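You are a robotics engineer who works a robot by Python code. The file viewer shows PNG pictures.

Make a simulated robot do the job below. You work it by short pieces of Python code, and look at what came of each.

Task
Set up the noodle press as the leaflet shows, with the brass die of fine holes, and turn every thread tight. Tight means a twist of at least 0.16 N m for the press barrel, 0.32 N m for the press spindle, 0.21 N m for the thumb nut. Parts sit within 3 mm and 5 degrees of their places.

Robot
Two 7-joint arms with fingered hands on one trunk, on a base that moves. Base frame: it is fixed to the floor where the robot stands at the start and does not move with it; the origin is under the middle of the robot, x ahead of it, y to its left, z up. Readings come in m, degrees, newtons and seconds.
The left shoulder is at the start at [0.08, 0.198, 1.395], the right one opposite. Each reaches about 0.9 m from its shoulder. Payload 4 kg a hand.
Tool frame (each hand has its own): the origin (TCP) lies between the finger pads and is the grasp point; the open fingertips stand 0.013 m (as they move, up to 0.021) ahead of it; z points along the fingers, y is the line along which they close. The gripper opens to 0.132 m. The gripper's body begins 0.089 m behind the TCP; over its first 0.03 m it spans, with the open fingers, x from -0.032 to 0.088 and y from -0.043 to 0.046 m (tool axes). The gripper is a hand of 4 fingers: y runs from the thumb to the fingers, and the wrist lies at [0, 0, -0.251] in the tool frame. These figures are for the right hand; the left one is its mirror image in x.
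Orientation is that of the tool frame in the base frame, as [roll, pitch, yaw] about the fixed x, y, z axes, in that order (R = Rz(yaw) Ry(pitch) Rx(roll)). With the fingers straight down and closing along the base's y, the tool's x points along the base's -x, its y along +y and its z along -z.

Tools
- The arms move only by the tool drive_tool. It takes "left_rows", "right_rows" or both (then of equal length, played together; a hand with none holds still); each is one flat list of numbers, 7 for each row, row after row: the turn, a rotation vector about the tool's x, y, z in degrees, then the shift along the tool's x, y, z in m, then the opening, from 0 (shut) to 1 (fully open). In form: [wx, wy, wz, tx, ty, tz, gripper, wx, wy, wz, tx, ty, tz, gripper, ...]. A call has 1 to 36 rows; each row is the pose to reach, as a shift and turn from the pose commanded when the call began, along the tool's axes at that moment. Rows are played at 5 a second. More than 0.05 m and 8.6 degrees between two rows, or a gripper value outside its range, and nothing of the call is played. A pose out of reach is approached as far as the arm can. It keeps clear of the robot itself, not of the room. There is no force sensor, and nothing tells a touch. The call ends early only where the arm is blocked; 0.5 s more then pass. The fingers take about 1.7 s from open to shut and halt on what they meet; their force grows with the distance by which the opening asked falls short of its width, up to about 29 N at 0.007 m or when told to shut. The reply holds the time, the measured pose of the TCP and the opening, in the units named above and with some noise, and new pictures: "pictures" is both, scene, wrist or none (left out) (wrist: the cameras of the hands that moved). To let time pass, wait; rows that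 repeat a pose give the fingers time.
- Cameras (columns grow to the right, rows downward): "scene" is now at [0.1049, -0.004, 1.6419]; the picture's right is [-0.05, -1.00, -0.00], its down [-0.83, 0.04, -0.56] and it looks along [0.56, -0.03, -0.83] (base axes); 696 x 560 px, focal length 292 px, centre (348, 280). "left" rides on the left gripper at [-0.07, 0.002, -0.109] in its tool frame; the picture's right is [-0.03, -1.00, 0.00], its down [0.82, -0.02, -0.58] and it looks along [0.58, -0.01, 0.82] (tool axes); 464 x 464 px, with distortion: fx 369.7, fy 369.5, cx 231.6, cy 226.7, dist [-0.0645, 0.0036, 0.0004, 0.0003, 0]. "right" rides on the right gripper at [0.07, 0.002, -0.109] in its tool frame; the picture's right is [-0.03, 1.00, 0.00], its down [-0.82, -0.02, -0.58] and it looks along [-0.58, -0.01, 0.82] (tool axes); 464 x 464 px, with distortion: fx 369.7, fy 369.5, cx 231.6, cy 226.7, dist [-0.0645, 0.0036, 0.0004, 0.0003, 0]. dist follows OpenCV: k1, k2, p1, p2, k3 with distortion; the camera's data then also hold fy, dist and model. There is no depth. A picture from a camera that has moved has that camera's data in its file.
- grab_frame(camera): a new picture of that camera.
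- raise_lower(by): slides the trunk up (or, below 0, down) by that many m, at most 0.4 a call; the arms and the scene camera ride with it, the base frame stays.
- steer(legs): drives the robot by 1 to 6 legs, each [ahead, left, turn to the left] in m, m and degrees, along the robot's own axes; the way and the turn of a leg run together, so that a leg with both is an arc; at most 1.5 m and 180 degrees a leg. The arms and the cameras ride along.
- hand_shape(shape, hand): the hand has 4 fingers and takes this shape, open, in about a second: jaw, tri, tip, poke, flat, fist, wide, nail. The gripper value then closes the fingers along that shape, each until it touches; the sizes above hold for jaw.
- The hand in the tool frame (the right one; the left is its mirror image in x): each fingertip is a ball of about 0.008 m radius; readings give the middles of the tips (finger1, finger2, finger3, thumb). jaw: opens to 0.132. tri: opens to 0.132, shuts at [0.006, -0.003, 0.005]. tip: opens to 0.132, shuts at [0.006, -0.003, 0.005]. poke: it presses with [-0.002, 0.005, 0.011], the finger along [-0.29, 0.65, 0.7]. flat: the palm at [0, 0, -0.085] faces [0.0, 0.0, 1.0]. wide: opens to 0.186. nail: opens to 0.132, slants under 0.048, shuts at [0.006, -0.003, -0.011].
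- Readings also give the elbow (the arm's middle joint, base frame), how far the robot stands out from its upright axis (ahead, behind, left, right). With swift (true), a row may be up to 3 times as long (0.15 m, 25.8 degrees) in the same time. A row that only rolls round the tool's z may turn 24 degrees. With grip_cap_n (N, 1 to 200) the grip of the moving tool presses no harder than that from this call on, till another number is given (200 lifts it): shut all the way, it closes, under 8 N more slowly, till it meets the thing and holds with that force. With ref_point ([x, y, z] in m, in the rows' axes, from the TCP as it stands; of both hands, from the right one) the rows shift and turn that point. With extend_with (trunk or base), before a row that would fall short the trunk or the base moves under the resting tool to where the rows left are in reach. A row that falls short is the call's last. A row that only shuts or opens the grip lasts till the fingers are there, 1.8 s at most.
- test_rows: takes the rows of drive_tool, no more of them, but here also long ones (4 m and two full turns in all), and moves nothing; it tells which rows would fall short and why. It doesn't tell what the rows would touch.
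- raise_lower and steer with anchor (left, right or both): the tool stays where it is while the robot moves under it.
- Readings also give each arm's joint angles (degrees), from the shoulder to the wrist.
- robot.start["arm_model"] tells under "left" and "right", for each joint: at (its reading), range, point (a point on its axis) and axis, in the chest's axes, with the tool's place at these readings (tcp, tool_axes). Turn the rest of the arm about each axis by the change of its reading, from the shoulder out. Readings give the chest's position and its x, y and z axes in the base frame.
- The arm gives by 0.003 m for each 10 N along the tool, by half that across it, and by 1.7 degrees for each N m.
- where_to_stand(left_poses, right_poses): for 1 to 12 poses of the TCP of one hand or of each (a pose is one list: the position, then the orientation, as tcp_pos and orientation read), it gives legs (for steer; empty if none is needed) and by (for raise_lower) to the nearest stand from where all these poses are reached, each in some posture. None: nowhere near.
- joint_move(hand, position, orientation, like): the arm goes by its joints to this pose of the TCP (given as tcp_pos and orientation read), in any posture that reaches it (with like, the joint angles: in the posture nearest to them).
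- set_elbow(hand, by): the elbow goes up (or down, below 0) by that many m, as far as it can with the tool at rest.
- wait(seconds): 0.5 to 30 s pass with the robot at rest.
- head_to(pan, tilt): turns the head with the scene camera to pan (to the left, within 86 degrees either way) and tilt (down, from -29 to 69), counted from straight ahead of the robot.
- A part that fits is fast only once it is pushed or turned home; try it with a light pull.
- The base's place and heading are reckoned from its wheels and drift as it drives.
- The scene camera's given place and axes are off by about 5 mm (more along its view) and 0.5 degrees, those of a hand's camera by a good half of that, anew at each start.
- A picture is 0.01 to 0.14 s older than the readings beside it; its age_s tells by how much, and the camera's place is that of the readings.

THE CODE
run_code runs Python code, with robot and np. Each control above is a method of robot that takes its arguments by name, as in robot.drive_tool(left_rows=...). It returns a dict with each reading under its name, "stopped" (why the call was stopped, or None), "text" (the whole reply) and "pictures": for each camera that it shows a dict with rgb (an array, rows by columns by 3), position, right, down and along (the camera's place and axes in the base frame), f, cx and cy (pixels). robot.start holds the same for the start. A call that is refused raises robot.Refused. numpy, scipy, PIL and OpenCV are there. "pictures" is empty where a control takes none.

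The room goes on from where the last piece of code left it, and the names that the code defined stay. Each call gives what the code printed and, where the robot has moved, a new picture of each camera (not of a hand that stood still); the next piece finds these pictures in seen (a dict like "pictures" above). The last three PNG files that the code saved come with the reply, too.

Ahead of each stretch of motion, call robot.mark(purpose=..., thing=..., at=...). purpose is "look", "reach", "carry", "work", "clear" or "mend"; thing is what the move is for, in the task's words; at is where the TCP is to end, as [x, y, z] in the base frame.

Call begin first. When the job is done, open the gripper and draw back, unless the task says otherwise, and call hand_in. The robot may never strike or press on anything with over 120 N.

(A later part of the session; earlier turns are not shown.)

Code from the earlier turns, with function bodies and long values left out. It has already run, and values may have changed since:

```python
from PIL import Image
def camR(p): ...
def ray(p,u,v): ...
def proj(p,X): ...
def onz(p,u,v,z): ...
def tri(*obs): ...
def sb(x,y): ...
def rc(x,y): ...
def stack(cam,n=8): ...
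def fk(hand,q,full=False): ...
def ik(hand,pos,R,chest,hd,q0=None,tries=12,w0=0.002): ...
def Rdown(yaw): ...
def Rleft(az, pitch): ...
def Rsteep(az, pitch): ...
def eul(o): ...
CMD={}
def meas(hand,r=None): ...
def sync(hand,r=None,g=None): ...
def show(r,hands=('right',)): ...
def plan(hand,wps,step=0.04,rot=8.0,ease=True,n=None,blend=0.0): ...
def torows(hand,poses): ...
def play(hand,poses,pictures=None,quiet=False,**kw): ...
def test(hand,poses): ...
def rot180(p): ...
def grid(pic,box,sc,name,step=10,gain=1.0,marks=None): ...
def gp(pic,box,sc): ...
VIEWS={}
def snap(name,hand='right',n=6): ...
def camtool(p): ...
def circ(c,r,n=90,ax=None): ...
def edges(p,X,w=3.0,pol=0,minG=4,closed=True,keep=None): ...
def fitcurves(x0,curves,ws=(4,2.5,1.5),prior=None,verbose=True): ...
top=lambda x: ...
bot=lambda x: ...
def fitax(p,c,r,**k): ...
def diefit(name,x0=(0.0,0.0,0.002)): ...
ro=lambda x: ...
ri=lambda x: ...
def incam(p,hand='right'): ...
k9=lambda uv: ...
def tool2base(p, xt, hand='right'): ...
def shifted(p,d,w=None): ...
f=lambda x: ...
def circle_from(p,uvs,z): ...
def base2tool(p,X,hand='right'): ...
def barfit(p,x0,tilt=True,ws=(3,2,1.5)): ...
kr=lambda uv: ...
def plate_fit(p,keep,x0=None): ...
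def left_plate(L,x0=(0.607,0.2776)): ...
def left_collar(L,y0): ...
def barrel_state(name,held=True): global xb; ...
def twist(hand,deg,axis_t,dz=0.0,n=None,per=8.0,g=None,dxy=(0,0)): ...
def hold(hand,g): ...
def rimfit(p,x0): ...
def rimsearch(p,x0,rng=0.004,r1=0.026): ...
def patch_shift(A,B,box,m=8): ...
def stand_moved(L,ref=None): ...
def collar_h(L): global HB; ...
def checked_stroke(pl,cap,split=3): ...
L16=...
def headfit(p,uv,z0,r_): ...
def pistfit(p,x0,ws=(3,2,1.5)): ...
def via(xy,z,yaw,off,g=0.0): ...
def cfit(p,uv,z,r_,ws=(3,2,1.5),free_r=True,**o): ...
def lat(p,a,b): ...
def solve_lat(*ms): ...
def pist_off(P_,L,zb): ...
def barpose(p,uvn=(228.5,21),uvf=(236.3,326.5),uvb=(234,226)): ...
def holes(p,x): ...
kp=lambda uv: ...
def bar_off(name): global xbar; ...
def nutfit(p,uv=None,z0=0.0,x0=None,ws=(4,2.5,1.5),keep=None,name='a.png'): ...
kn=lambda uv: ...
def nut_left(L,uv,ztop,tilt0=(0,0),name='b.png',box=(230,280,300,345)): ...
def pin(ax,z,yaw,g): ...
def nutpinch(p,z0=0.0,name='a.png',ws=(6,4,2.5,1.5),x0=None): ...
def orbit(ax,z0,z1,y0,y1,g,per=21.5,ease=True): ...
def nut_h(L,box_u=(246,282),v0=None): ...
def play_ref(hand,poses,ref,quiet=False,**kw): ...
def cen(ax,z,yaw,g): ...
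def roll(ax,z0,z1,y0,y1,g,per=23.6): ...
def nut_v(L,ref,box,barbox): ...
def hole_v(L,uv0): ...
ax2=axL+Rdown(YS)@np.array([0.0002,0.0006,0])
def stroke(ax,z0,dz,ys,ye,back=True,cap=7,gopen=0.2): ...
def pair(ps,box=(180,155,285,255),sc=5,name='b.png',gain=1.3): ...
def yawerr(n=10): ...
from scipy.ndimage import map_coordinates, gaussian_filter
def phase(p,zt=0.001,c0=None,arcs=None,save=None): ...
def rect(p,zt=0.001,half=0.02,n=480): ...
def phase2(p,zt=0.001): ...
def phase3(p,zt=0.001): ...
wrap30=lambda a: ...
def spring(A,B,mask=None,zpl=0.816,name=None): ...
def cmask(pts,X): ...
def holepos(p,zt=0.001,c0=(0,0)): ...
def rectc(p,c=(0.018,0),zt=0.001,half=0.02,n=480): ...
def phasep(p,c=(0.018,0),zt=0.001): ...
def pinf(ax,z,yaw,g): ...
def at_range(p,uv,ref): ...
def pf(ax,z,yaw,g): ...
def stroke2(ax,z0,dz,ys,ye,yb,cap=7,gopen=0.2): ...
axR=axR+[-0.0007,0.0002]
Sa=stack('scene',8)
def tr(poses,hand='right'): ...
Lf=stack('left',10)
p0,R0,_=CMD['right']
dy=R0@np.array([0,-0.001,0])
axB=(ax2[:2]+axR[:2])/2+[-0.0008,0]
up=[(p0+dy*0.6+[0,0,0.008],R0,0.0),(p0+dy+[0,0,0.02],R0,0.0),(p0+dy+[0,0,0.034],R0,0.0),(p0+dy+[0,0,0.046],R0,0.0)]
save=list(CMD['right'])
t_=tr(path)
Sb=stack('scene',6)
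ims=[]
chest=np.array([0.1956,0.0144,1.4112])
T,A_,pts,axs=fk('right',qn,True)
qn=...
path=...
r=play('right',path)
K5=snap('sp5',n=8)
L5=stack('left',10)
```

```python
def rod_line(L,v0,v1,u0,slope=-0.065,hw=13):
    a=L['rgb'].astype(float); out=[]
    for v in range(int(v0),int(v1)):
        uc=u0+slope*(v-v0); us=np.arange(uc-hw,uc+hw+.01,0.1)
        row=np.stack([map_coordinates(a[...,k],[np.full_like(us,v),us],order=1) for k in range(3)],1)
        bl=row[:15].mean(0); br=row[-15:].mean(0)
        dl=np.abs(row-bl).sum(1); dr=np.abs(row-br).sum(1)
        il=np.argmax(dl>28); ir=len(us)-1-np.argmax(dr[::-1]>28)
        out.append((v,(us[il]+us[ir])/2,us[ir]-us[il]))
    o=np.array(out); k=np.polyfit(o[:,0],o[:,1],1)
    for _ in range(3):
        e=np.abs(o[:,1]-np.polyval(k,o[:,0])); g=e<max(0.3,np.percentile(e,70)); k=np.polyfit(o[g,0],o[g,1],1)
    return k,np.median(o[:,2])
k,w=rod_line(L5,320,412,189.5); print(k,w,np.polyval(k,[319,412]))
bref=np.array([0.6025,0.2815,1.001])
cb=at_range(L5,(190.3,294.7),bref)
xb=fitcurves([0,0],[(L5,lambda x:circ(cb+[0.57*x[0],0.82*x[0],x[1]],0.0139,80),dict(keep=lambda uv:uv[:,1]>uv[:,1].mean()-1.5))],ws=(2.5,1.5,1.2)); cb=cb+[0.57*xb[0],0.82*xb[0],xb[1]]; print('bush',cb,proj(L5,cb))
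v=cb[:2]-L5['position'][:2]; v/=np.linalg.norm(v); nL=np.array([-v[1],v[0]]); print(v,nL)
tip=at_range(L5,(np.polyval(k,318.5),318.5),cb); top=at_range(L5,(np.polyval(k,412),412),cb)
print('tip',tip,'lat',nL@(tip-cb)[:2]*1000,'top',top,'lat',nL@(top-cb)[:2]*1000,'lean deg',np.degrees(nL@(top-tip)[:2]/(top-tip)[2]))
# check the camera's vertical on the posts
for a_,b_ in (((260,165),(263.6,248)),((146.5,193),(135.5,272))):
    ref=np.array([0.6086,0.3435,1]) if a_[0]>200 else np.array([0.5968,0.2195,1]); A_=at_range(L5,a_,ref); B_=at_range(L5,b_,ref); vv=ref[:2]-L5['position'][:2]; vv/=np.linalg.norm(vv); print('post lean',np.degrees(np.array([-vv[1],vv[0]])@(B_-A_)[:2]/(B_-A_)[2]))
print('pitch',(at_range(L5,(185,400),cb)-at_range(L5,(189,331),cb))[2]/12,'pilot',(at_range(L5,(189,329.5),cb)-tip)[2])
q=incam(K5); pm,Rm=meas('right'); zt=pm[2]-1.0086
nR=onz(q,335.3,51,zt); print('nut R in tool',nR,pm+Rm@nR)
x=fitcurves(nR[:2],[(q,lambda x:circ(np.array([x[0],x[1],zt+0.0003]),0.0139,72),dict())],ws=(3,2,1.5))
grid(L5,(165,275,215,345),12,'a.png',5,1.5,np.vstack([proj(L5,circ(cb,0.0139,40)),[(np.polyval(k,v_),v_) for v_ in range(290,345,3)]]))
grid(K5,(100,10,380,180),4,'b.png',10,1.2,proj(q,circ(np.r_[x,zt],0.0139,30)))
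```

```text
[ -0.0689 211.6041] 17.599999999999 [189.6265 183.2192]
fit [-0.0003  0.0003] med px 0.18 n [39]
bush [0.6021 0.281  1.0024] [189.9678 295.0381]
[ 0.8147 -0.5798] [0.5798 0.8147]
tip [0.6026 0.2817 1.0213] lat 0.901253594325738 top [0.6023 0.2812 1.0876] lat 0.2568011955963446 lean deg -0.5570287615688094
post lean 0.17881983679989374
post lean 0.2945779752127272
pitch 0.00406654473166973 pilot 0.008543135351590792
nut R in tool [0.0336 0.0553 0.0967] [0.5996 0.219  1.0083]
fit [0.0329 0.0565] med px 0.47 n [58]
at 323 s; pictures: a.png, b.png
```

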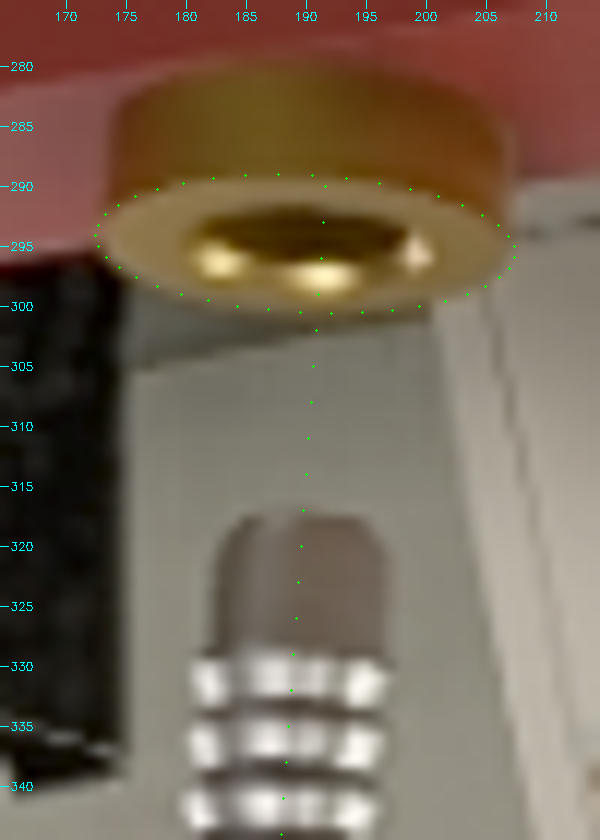

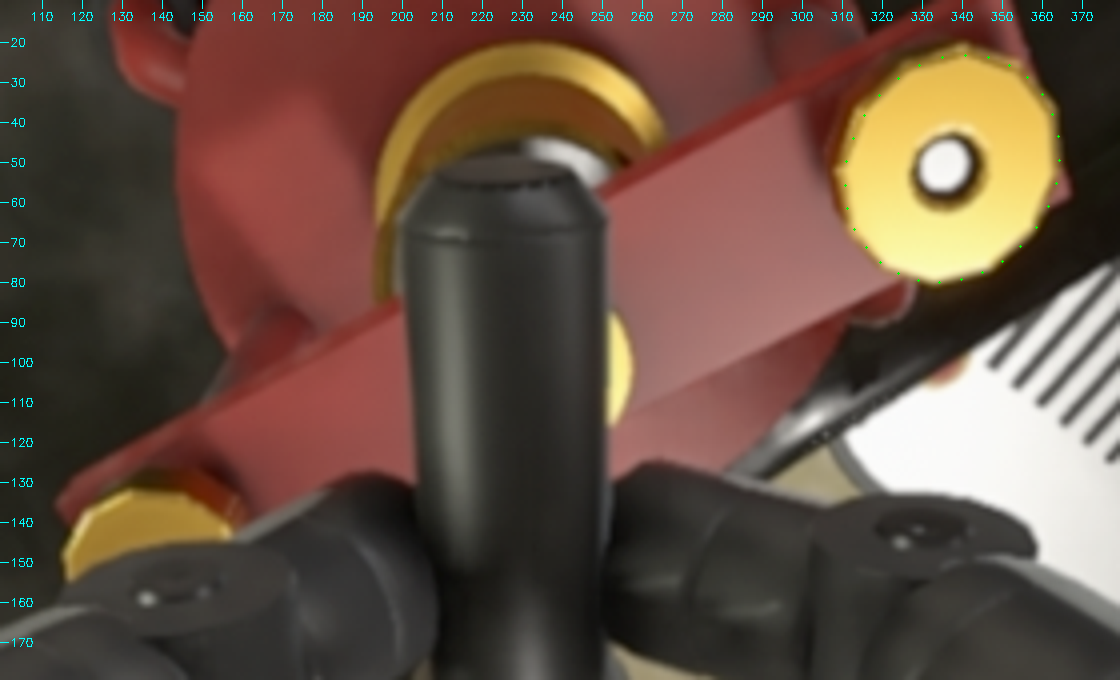

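```python
zt=pm[2]-1.0086
xR=fitcurves(nR[:2],[(q,lambda x:circ(np.array([x[0],x[1],zt+0.0003]),0.0141,72),dict())],ws=(3,2,1.5))
c=onz(q,137,152,zt)
xL=fitcurves(c[:2],[(q,lambda x:circ(np.array([x[0],x[1],zt+0.0003]),0.0141,120),dict(keep=lambda uv:uv[:,1]<143+np.maximum(0,130-uv[:,0])*0.6))],ws=(4,2,1.5))
print('spacing',np.linalg.norm(xR-xL),'mid',(xR+xL)/2)
zb_=zt+0.0076
xB=fitcurves((xR+xL)/2,[(q,lambda x:circ(np.array([x[0],x[1],zb_]),0.0137,200),dict(keep=lambda uv:uv[:,0]>253))],ws=(3,2,1.5))
grid(K5,(100,10,380,180),4,'b.png',10,1.2,np.vstack([proj(q,circ(np.r_[xR,zt],0.0141,30)),proj(q,circ(np.r_[xL,zt],0.0141,30)),proj(q,circ(np.r_[xB,zb_],0.0137,40))]))
xh=fitcurves(np.r_[-0.0017,0.0007,0.0112],[(q,lambda x:circ(np.array([x[0],x[1],-0.0065]),x[2],60),dict())],ws=(4,3,2,1.5))
# bush against the nuts, from an earlier close view
for nm in ('nA8','nA6'):
    p=VIEWS[nm]; print(nm,p['tool'][0])
Lq=Lf
print('bush - nuts mid, left cam lateral mm')
refL=np.array([0.6086,0.3435,1.0086]); refR=np.array([0.5968,0.2195,1.0086])
```

```text
fit [0.0334 0.0563] med px 0.44 n [61]
fit [-0.0219 -0.0553] med px 0.19 n [47]
spacing 0.12454613504521488 mid [0.0058 0.0005]
numpy/_core/fromnumeric.py:3860: RuntimeWarning: Mean of empty slice.
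  return _methods._mean(a, axis=axis, dtype=dtype,
numpy/_core/_methods.py:144: RuntimeWarning: invalid value encountered in scalar divide
  ret = ret.dtype.type(ret / rcount)
fit [ 0.006  -0.0009] med px nan n [0]
fit [-0.0019  0.0002  0.0111] med px 0.4 n [57]
nA8 [0.5968 0.2    1.0141]
nA6 [0.5949 0.2002 1.0258]
bush - nuts mid, left cam lateral mm
at 323 s; pictures: b.png
```

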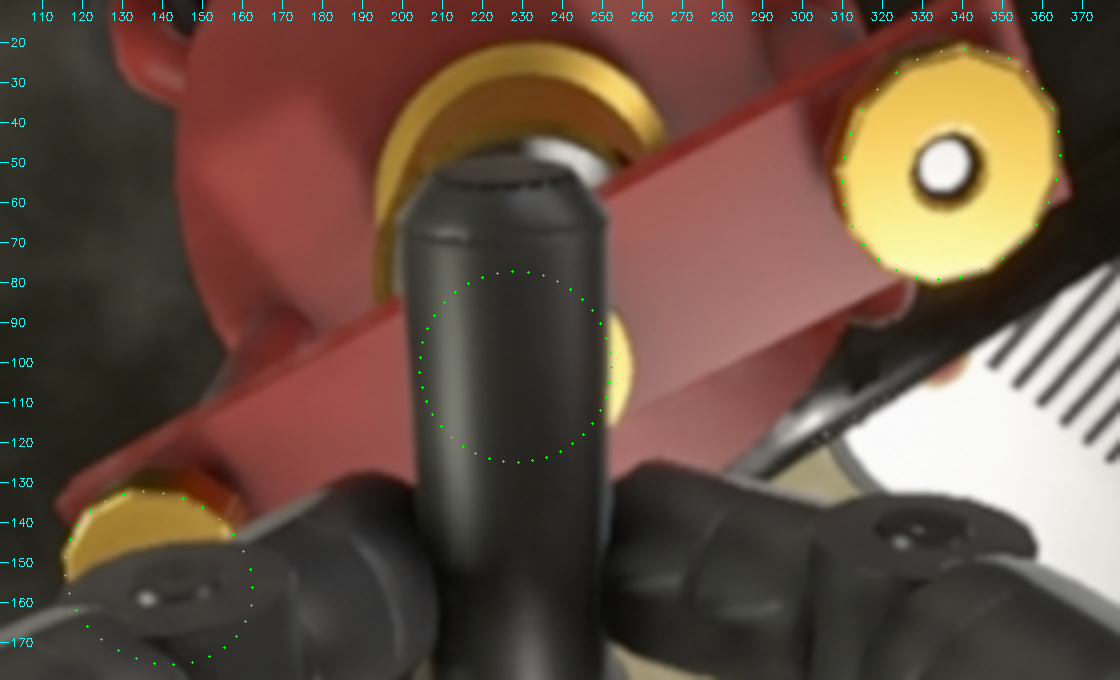

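```python
p0,R0,_=CMD['right']; tgt=np.array([0.6044,0.2830]); z1=1.091
ps=[(p0+(np.r_[tgt,z1+0.0015]-p0)*t,Rdown(328+16*t),0.0) for t in (0.5,1.0)]+roll(tgt,z1+0.0015,z1,344,428,0.0)
print(tr(ps))
r=play('right',ps)
K6=snap('sp6',n=8); L6=stack('left',10)
grid(K6,(100,10,380,260),4,'b.png',10,1.2)
grid(L6,(150,270,230,440),6,'a.png',10,1.6)
```

```text
every row is in reach
right fingertips at the last pose, as now bent (base frame): [[0.621, 0.295, 1.086], [0.608, 0.262, 1.086], [0.586, 0.271, 1.086], [0.6, 0.304, 1.086]]
t 325.0 stopped None
  right [0.6047, 0.2836, 1.0916] [180.0, 0.0, 68.2] w 0.012 q [-36.3, 8.7, 84.0, 14.0, 129.3, 135.5, -150.6]
  err mm [0.3 0.6 0.6] deg [0.  0.  0.2]
at 325 s; pictures: scene, right, b.png, a.png
```

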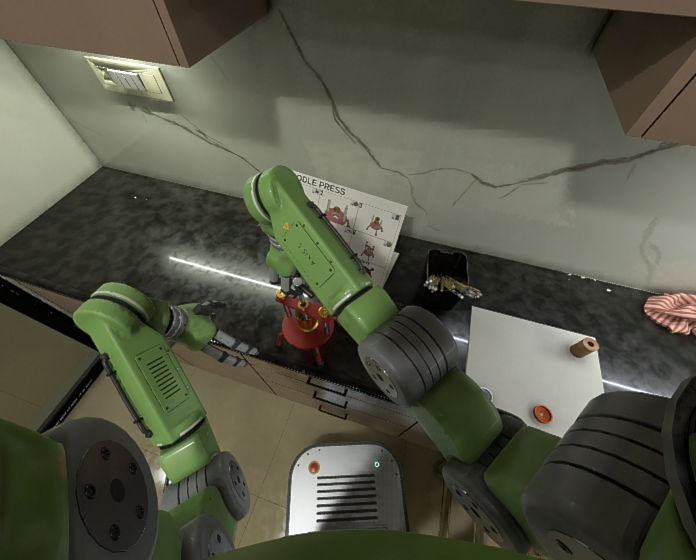

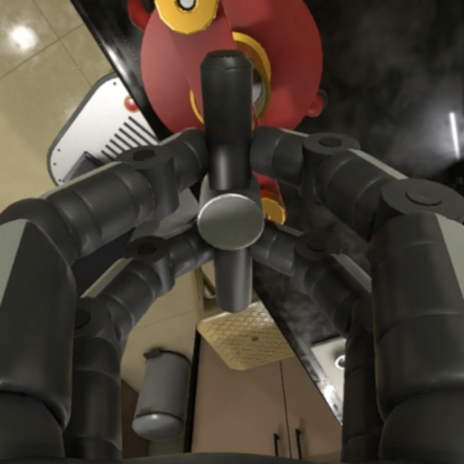

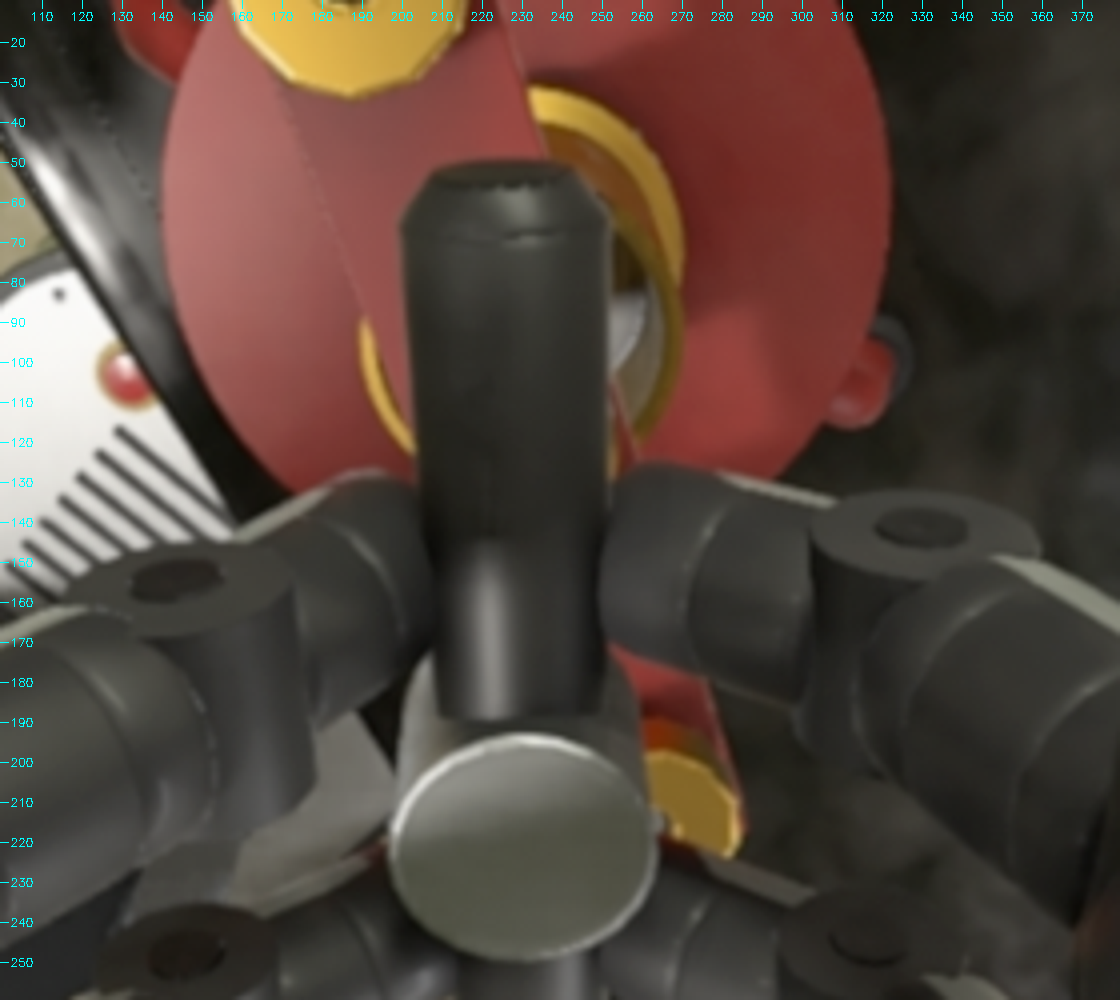

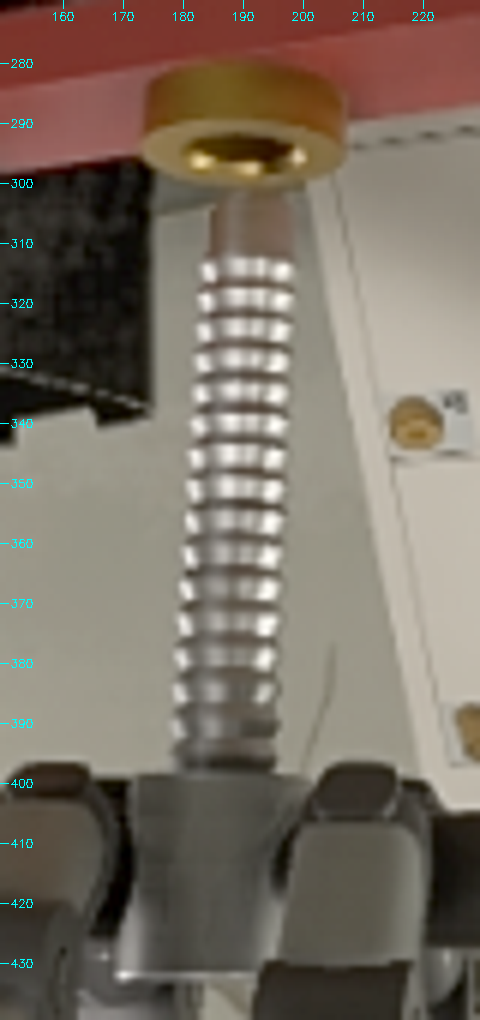

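```python
def side(L,v0,v1,u0):
    k,w=rod_line(L,v0,v1,u0)
    cb=at_range(L,(190.0,295.0),bref)
    xb=fitcurves([0,0],[(L,lambda x:circ(cb+[0.57*x[0],0.82*x[0],x[1]],0.0136,80),dict(keep=lambda uv:(uv[:,1]>uv[:,1].mean()-2.5)&(abs(uv[:,0]-190)>9)))],ws=(2.5,1.5,1.2),verbose=False); cb=cb+[0.57*xb[0],0.82*xb[0],xb[1]]
    tip=at_range(L,(np.polyval(k,v0),v0),cb); top=at_range(L,(np.polyval(k,v1),v1),cb)
    print('bush px',proj(L,cb).round(2),'rod at bush level',np.polyval(k,295).round(2),'lat mm %.2f lean %.2f'%(nL@(tip-cb)[:2]*1000,np.degrees(nL@(top-tip)[:2]/(top-tip)[2])))
    return k,cb
k,cb=side(L6,304,392,191.3)
grid(L6,(165,275,215,345),12,'a.png',5,1.5,np.vstack([proj(L6,circ(cb,0.0136,40)),[(np.polyval(k,v_),v_) for v_ in range(290,345,3)]]))
q=incam(K6); pm,Rm=meas('right'); zt=pm[2]-1.0086
c=onz(q,186,3,zt); xL=fitcurves(c[:2],[(q,lambda x:circ(np.array([x[0],x[1],zt+0.0003]),0.0141,120),dict(keep=lambda uv:uv[:,1]>5))],ws=(4,2,1.5))
c=onz(q,264,215,zt); xR=fitcurves(c[:2],[(q,lambda x:circ(np.array([x[0],x[1],zt+0.0003]),0.0141,120),dict(keep=lambda uv:(uv[:,0]>262)&(uv[:,1]<222)))],ws=(4,2,1.5))
print('spacing',np.linalg.norm(xR-xL),'mid',(xR+xL)/2,'bush rim',onz(q,253.5,122,zt+0.0076))
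z2=pm[2]-0.952
c=onz(q,229.5,97,z2); xBr=fitcurves(np.r_[c[:2],0.0245],[(q,lambda x:circ(np.array([x[0],x[1],z2]),x[2],120),dict(keep=lambda uv:(abs(uv[:,0]-229)>27)&(uv[:,1]>88)&(uv[:,1]<120)))],ws=(4,2,1.5))
xh=fitcurves(np.r_[-0.0017,0.0007,0.0112],[(q,lambda x:circ(np.array([x[0],x[1],-0.0065]),x[2],60),dict())],ws=(4,3,2,1.5))
grid(K6,(130,0,330,240),4,'b.png',10,1.2,np.vstack([proj(q,circ(np.r_[xR,zt],0.0141,30)),proj(q,circ(np.r_[xL,zt],0.0141,30)),proj(q,circ(np.r_[xBr[:2],z2],xBr[2],40))]))
```

```text
bush px [190.06 295.31] rod at bush level 191.72 lat mm 1.38 lean 0.49
fit [ 0.0592 -0.0181] med px 0.46 n [51]
fit [-0.0599  0.0183] med px 0.3 n [36]
spacing 0.1245832114631403 mid [-0.0003  0.0001] bush rim [-0.0015  0.0129  0.0906]
fit [-0.0002 -0.002   0.025 ] med px 0.24 n [34]
fit [-0.0019  0.0004  0.0114] med px 0.22 n [58]
at 325 s; pictures: a.png, b.png
```

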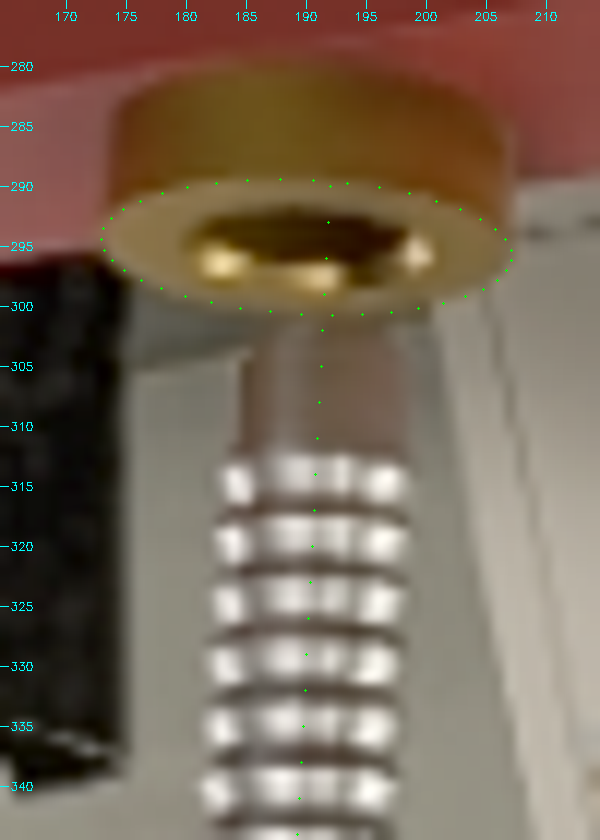

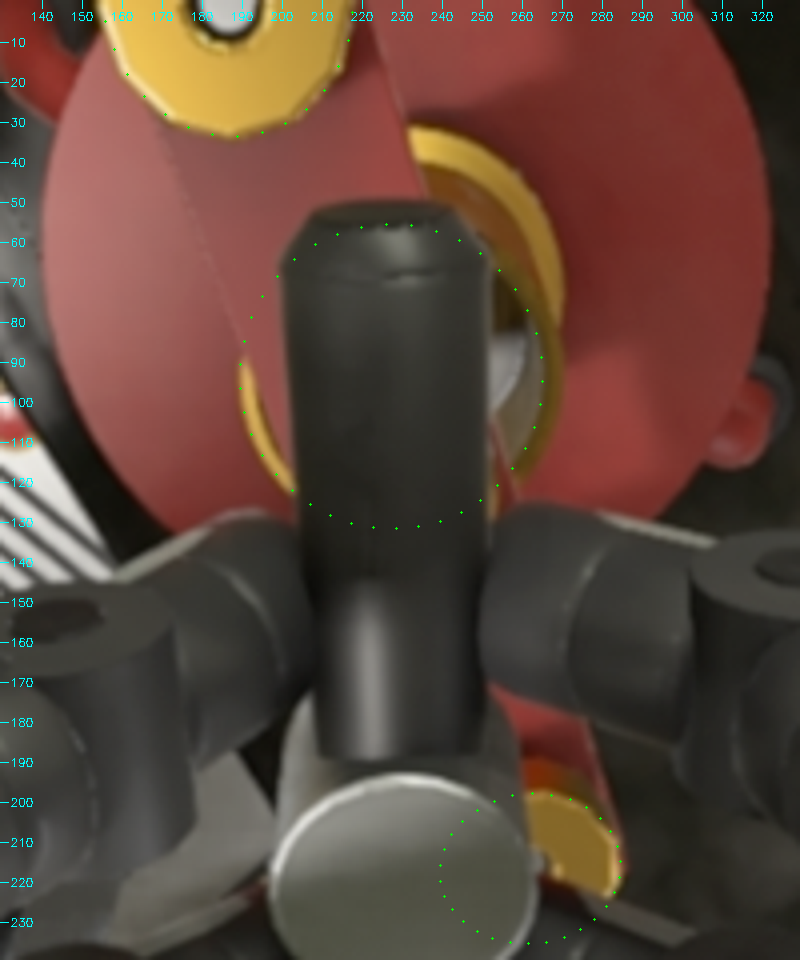

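```python
p0,R0,_=CMD['right']; d=np.array([-0.0017,-0.00045,0])
r=play('right',[(p0+d+[0,0,-z],R0,0.0) for z in (0.002,0.0055,0.009,0.0125)])
K7=snap('sp7',n=8); L7=stack('left',10); k,cb=side(L7,304,375,190)
q=incam(K7); xh=fitcurves(np.r_[-0.0017,0.0007,0.0112],[(q,lambda x:circ(np.array([x[0],x[1],-0.0065]),x[2],60),dict())],ws=(4,3,2,1.5))
print('hub shift px',patch_shift(L6,L7,(168,392,205,434),m=22)[0],stand_moved(L7,L16),np.round(r['right_fingertips'],4).tolist())
grid(L7,(150,255,230,430),6,'a.png',10,1.6)
```

```text
t 326.3 stopped None
  right [0.6025, 0.2839, 1.0791] [180.0, 0.1, 67.8] w 0.012 q [-36.4, 7.1, 83.0, 15.7, 130.4, 133.9, -149.0]
  err mm [-0.2   1.35  0.6 ] deg [-0.09  0.04 -0.2 ]
bush px [190.09 295.08] rod at bush level 189.2 lat mm -0.62 lean 0.53
fit [-0.002   0.0004  0.0114] med px 0.16 n [59]
   feet shift px [-0.24 -0.27] [-0.01  0.12] match 0.97
hub shift px [ -2.0798 -19.3288] 0.27212408 [[0.0172, 0.0125, 0.0046], [-0.0178, 0.0121, 0.0039], [-0.0178, -0.011, 0.0039], [0.0175, -0.0109, 0.0042]]
at 326 s; pictures: scene, right, a.png
```

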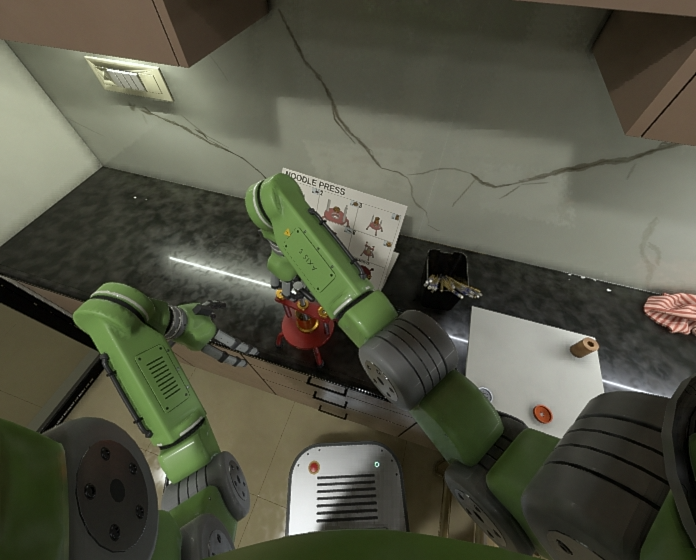

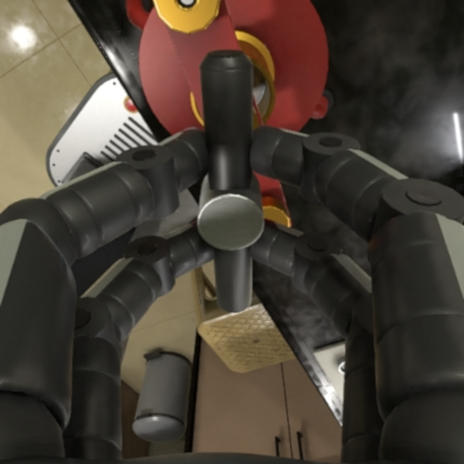

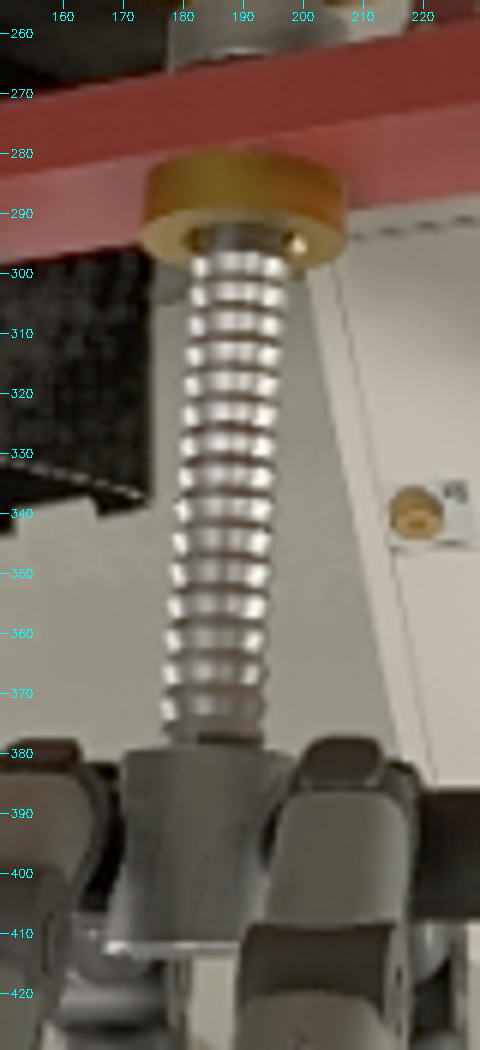

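```python
p0,R0,_=CMD['right']; d=np.r_[nL*0.0004,0]
r=play('right',[(p0+d+[0,0,-z],R0,0.0) for z in (0.002,0.004)])
K8=snap('sp8',n=8); L8_=stack('left',10); k,cb=side(L8_,304,370,189)
q=incam(K8); xh=fitcurves(np.r_[-0.0017,0.0007,0.0112],[(q,lambda x:circ(np.array([x[0],x[1],-0.0065]),x[2],60),dict())],ws=(4,3,2,1.5))
print('hub shift px',patch_shift(L7,L8_,(166,374,190,415),m=12)[0],'finger',patch_shift(L7,L8_,(197,374,220,415),m=12)[0],stand_moved(L8_,L16),np.round(r['right_fingertips'],4).tolist())
grid(L8_,(150,255,230,430),6,'a.png',10,1.6)
```

```text
t 326.9 stopped None
  right [0.6026, 0.284, 1.0787] [179.9, -0.2, 67.7] w 0.0121 q [-36.3, 7.1, 82.6, 15.9, 130.6, 133.5, -148.9]
  err mm [-0.3319  1.1241  4.2   ] deg [ 0.15 -0.17 -0.3 ]
bush px [190.68 294.78] rod at bush level 185.94 lat mm -3.18 lean 4.34
fit [-0.0022  0.0003  0.0114] med px 0.21 n [59]
   feet shift px [-0.41  1.  ] [0.17 0.75] match 0.96
hub shift px [ 1.111  -0.5101] finger [ 0.8931 -0.7582] 0.9959711 [[0.0172, 0.0125, 0.0046], [-0.0178, 0.0121, 0.0039], [-0.0178, -0.011, 0.0039], [0.0175, -0.0109, 0.0042]]
at 327 s; pictures: scene, a.png
```

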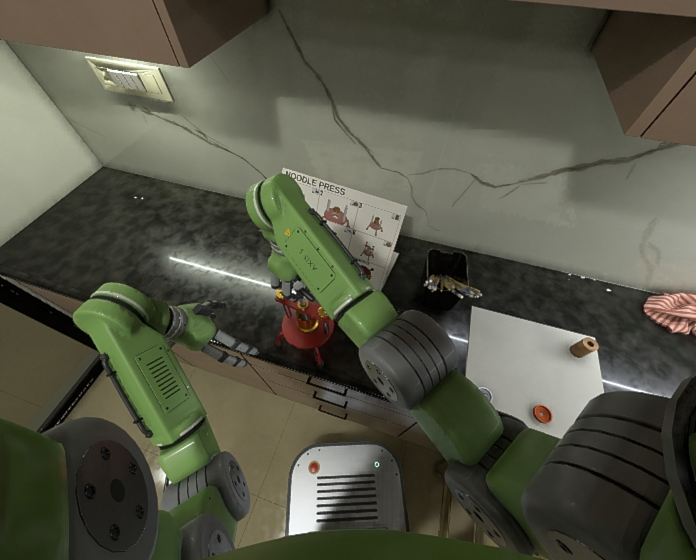

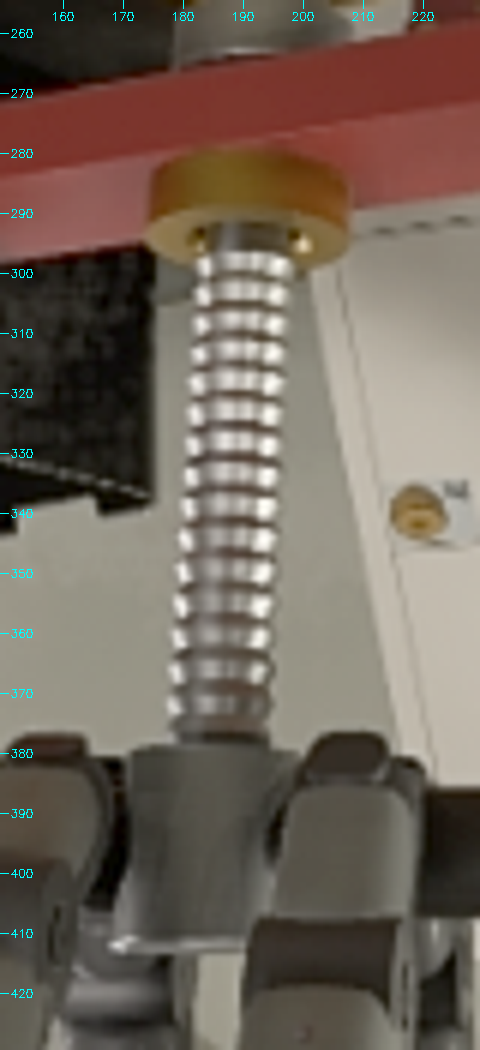

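```python
ecc=np.array([-0.0015,0.0001,0]); p0,R0,_=CMD['right']; axS=(p0+R0@ecc)[:2]+[0,0.0003]; zs=p0[2]; print(axS,zs)
def eroll(ax,z0,z1,y0,y1,g,ecc,per=23.5):
    n=int(np.ceil(abs(y1-y0)/per)); out=[]
    for i in range(1,n+1):
        R=Rdown(y0+(y1-y0)*i/n); out.append((np.r_[ax[:2],z0+(z1-z0)*i/n]-R@ecc,R,g))
    return out
def try_roll(ax,z0,z1,y0,y1,g,ecc,pre=[],**kw):
    for per in (23.5,17,12,8.4):
        try:
            r=play('right',pre+eroll(ax,z0,z1,y0,y1,g,ecc,per),**kw); print('per',per); return r
        except robot.Refused as e: print('refused',per,str(e)[:160])
def ringv(L):
    us=np.arange(-7,7.1,0.5); vs=np.arange(296,345,0.1)
    a=L['rgb'].astype(float).sum(2); pr=np.array([map_coordinates(a,[np.full_like(us,v),190-0.063*(v-300)+us],order=1).mean() for v in vs])
    zz=np.array([at_range(L,(190-0.063*(v-300),v),bref)[2] for v in vs[::10]]); zz=np.interp(vs,vs[::10],zz)
    cbz=at_range(L,tuple(BPX+patch_shift(L8_,L,(172,276,209,291),m=6)[0]),bref)[2]
    pr=pr-gaussian_filter(pr,40); m=(vs>302)&(vs<342)
    ph=np.angle(np.sum(pr[m]*np.exp(2j*np.pi*(zz[m]-cbz)/0.00405)))
    return (ph/(2*np.pi)*4.05)%4.05
BPX=np.array([190.68,294.78]); print('ring phase mm',ringv(L7),ringv(L8_))
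robot.mark(purpose='work',thing='press spindle (screw down)',at=[float(axS[0]),float(axS[1]),float(zs)])
r=try_roll(axS,zs,zs+0.0005,428,287,0.0,ecc); zs+=0.0005
L9=stack('left',8); K9=snap('sp9',n=4); print('ring phase mm',ringv(L9),stand_moved(L9,L16),np.round(r['right_fingertips'],4).tolist())
grid(L9,(150,255,230,430),6,'a.png',10,1.6)
```

```text
[0.6025 0.2817] 1.0745
ring phase mm 2.6777631772925163 2.5703412479345333
t 328.6 stopped None
  right [0.6018, 0.2805, 1.0765] [-179.6, 0.2, -72.9] w 0.0121 q [-36.2, 8.8, 64.9, 40.7, 117.4, 150.8, -21.5]
  err mm [-1.1969  0.1576  1.5   ] deg [ 0.31 -0.32  0.1 ]
per 23.5
   feet shift px [-0.32 -0.01] [ 0.01 -0.35] match 0.98
ring phase mm 1.1430403742265096 0.35192245 [[0.0172, 0.0125, 0.0046], [-0.0178, 0.0121, 0.0039], [-0.0178, -0.011, 0.0039], [0.0175, -0.0109, 0.0042]]
at 329 s; pictures: scene, right, a.png
```

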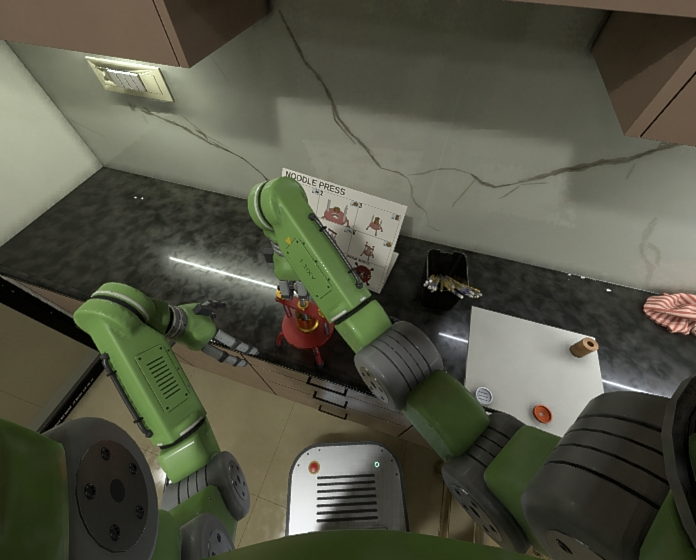

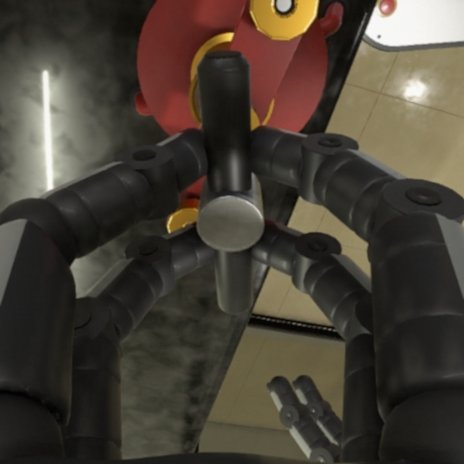

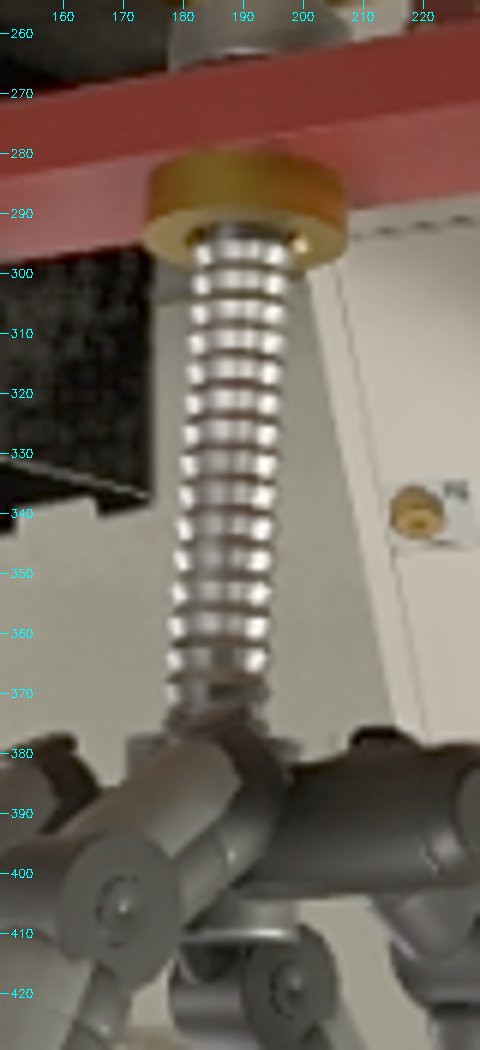

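```python
for ye in (90,80,70):
    ps=eroll(axS,zs,zs-0.0015,287,ye,0.0,ecc)
    print(ye,tr(ps).split('\n')[0][:200])
for ye in (90,80):
    ps=eroll(axS,zs,zs-0.0015,287,ye,0.0,ecc)+[cen(axS,zs+0.02,ye+8,0.2)]+roll(axS,zs+0.02,zs+0.02,ye+8,ye+352,0.2)+[cen(axS,zs,ye+360,0.2)]
    print(ye,len(ps),tr(ps).split('\n')[0][:250])
print([l for l in r['text'].split('\n') if 'allow' in l])
```

```text
90 every row is in reach
80 every row is in reach
70 right hand would fall short: row 10 (row 10: joint 6, 7 at its end (1 is at the shoulder); short by 0.002 m and 11.0 degrees; another posture of the arm reaches the last pose; with extend_with the rob
90 26 every row is in reach
80 26 every row is in reach
["right joints allow a turn about the tool's z of: [200.0, -170.0]"]
at 329 s; pictures: scene
```

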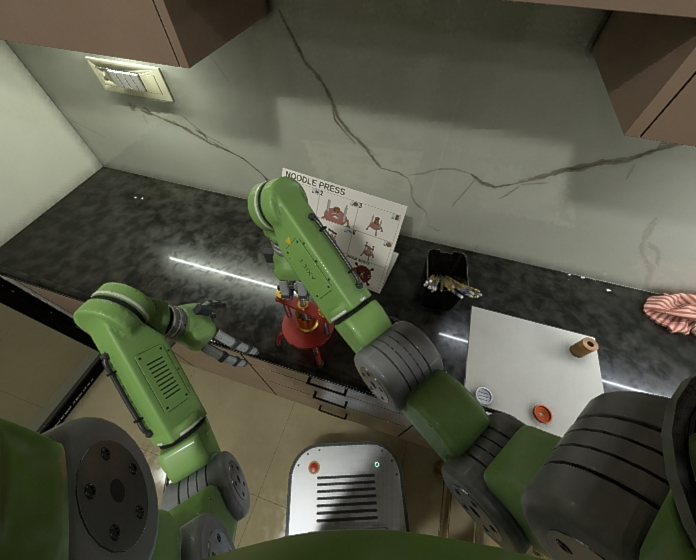

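```python
YE=87; YS=447
r=try_roll(axS,zs,zs-0.0018,287,YE,0.0,ecc); zs-=0.0018
L9=stack('left',8); K9=snap('sp10',n=4); print('ring phase mm',ringv(L9),stand_moved(L9,L16),np.round(r['right_fingertips'],4).tolist())
def windback(ax,z,y0,y1,g=0.19,up=0.02):
    pA=CMD['right'][0]
    robot.mark(purpose='work',thing='press spindle (wind back for next turn)',at=[float(ax[0]),float(ax[1]),float(z)])
    ps=hold('right',g)+[(np.r_[(pA[:2]+ax[:2])/2,z+up*0.55],Rdown(y0),g),cen(ax,z+up,y0+4,g)]+roll(ax,z+up,z+up,y0+4,y1,g,per=23.9)
    return play('right',ps)
if not r['stopped']:
    r=windback(axS,zs,YE,YS)
    K10=snap('sp11',n=6); L10=stack('left',8); print('ring phase mm',ringv(L10),stand_moved(L10,L16))
    grid(K10,(120,10,340,330),3,'b.png',10,1.2)
    grid(L10,(130,255,250,440),6,'a.png',10,1.6)
```

```text
t 331.3 stopped None
  right [0.6016, 0.2816, 1.0725] [-179.9, -0.2, 87.0] w 0.0118 q [-36.4, 12.0, 54.9, 50.6, 109.0, 160.4, 170.3]
  err mm [-0.8414 -1.6508 -0.7   ] deg [0.2  0.09 0.  ]
per 23.5
   feet shift px [-0.5  -0.18] [-0.13  0.14] match 0.97
ring phase mm 2.833096634876018 0.5027057 [[0.0172, 0.0125, 0.0046], [-0.0178, 0.0121, 0.0039], [-0.0178, -0.011, 0.0039], [0.0175, -0.0109, 0.0042]]
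t 336.2 stopped None
  right [0.6024, 0.2815, 1.0945] [179.8, -0.2, 87.5] w 0.0233 q [-36.3, 8.4, 86.7, 11.7, 129.3, 135.3, -169.9]
  err mm [-0.0627 -0.2477  1.3   ] deg [ 0.19 -0.21  0.5 ]
   feet shift px [-0.43  0.78] [-0.01  0.82] match 0.97
ring phase mm 2.4856993906910905 0.82456505
at 336 s; pictures: scene, right, b.png, a.png
```

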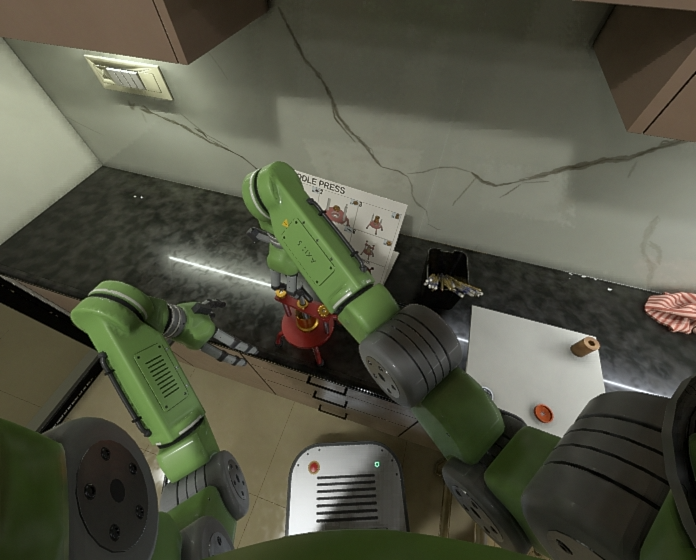

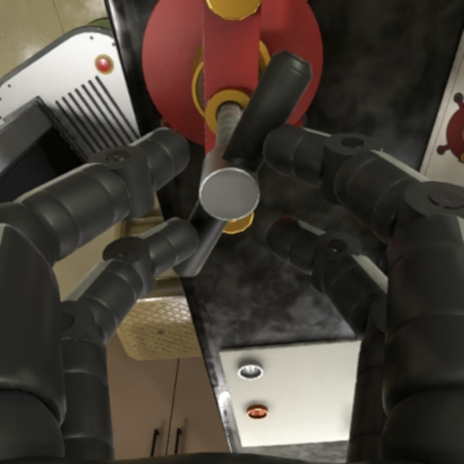

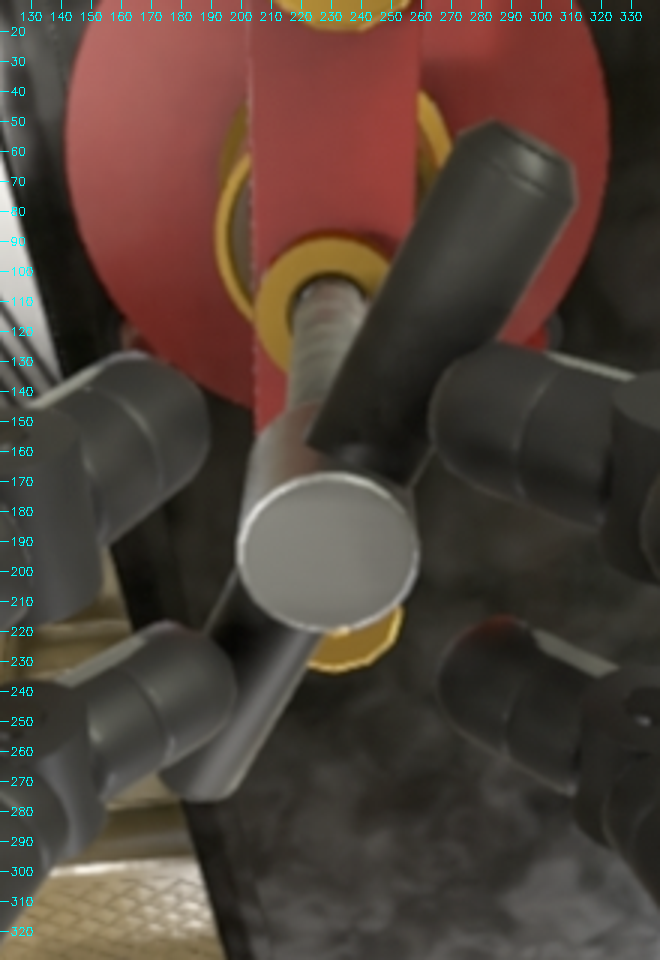

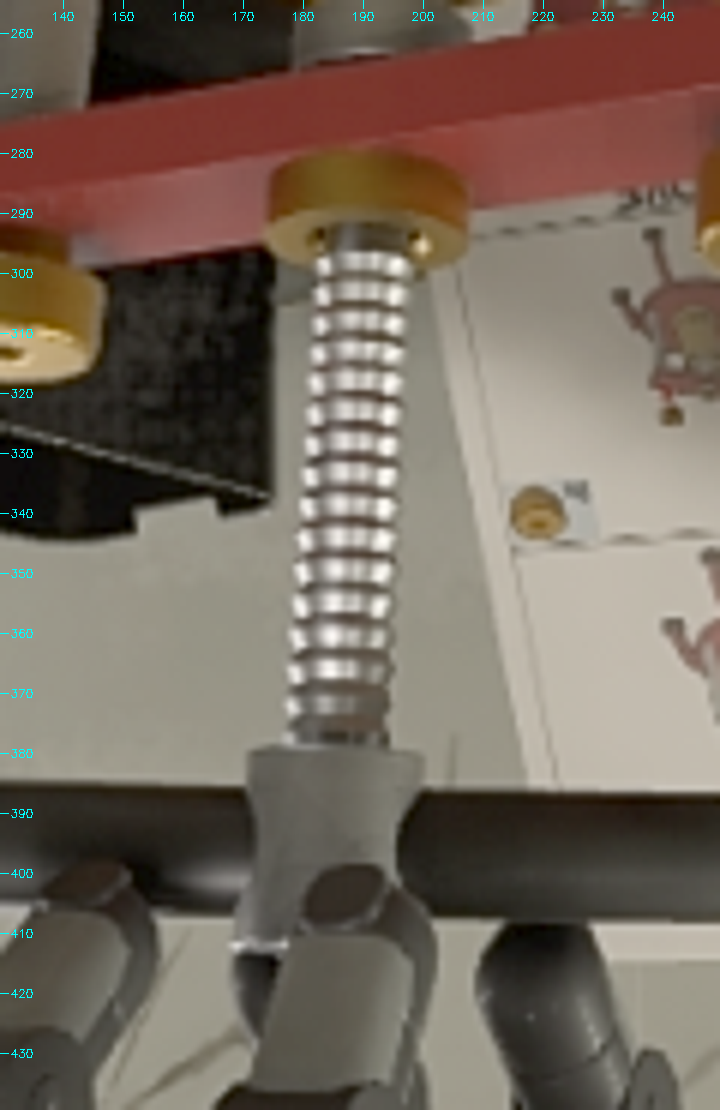

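```python
def tbar(p,zt,ang0,c0=(0,0),name=None):
    q=incam(p)
    xh=fitcurves(np.r_[c0,0.0113],[(q,lambda x:circ(np.array([x[0],x[1],zt]),x[2],60),dict())],ws=(5,3,2,1.5))
    # handle direction from its near half's silhouette
    def sil(x,s):
        d=np.array([np.cos(x[0]),np.sin(x[0]),0]); P=np.array([xh[0],xh[1],zt+0.0108])+np.outer(np.linspace(0.02,0.043,14),d)
        n=np.cross(d,P-q['position']); n/=np.linalg.norm(n,axis=1)[:,None]; return P+s*n*x[1]
    best=None
    a=gaussian_filter(p['rgb'].astype(float),(0.7,0.7,0))
    for an in np.arange(ang0-12,ang0+12.01,0.25):
        sc=0
        for s in (1,-1):
            ui=proj(q,sil([np.radians(an),0.0066],s)); uo=proj(q,sil([np.radians(an),0.0080],s))
            for k_ in range(3): sc+=np.sqrt(np.abs(map_coordinates(a[...,k_],ui[:,::-1].T,order=1)-map_coordinates(a[...,k_],uo[:,::-1].T,order=1))).sum()
        if best is None or sc>best[0]: best=(sc,an)
    an=best[1]
    if name: grid(p,(120,10,340,330),3,name,10,1.2,np.vstack([proj(q,sil([np.radians(an),0.0073],s)) for s in (1,-1)]+[proj(q,circ(np.r_[xh[:2],zt],xh[2],30))]))
    return xh,an
zt=1.0945-1.079-0.0068
xh,an=tbar(K10,zt,26,name='b.png'); print(zt,xh,an)
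print(tbar(K7,-0.0068,0,(-0.002,0)))
q=incam(K10); xB=fitcurves([0,0],[(q,lambda x:circ(np.array([x[0],x[1],0.0935]),0.0137,90),dict(keep=lambda uv:(uv[:,1]<125)&((uv[:,0]<240)|(uv[:,1]<95))))],ws=(4,2,1.5))
```

```text
fit [ 0.0001 -0.0001  0.0112] med px 0.11 n [60]
0.008700000000000069 [ 0.0001 -0.0001  0.0112] 26.75
fit [-0.0018  0.0004  0.0114] med px 0.14 n [59]
(array([-0.0018,  0.0004,  0.0114]), np.float64(-0.5))
fit [ 0.0023 -0.0003] med px 0.23 n [38]
at 336 s; pictures: b.png
```

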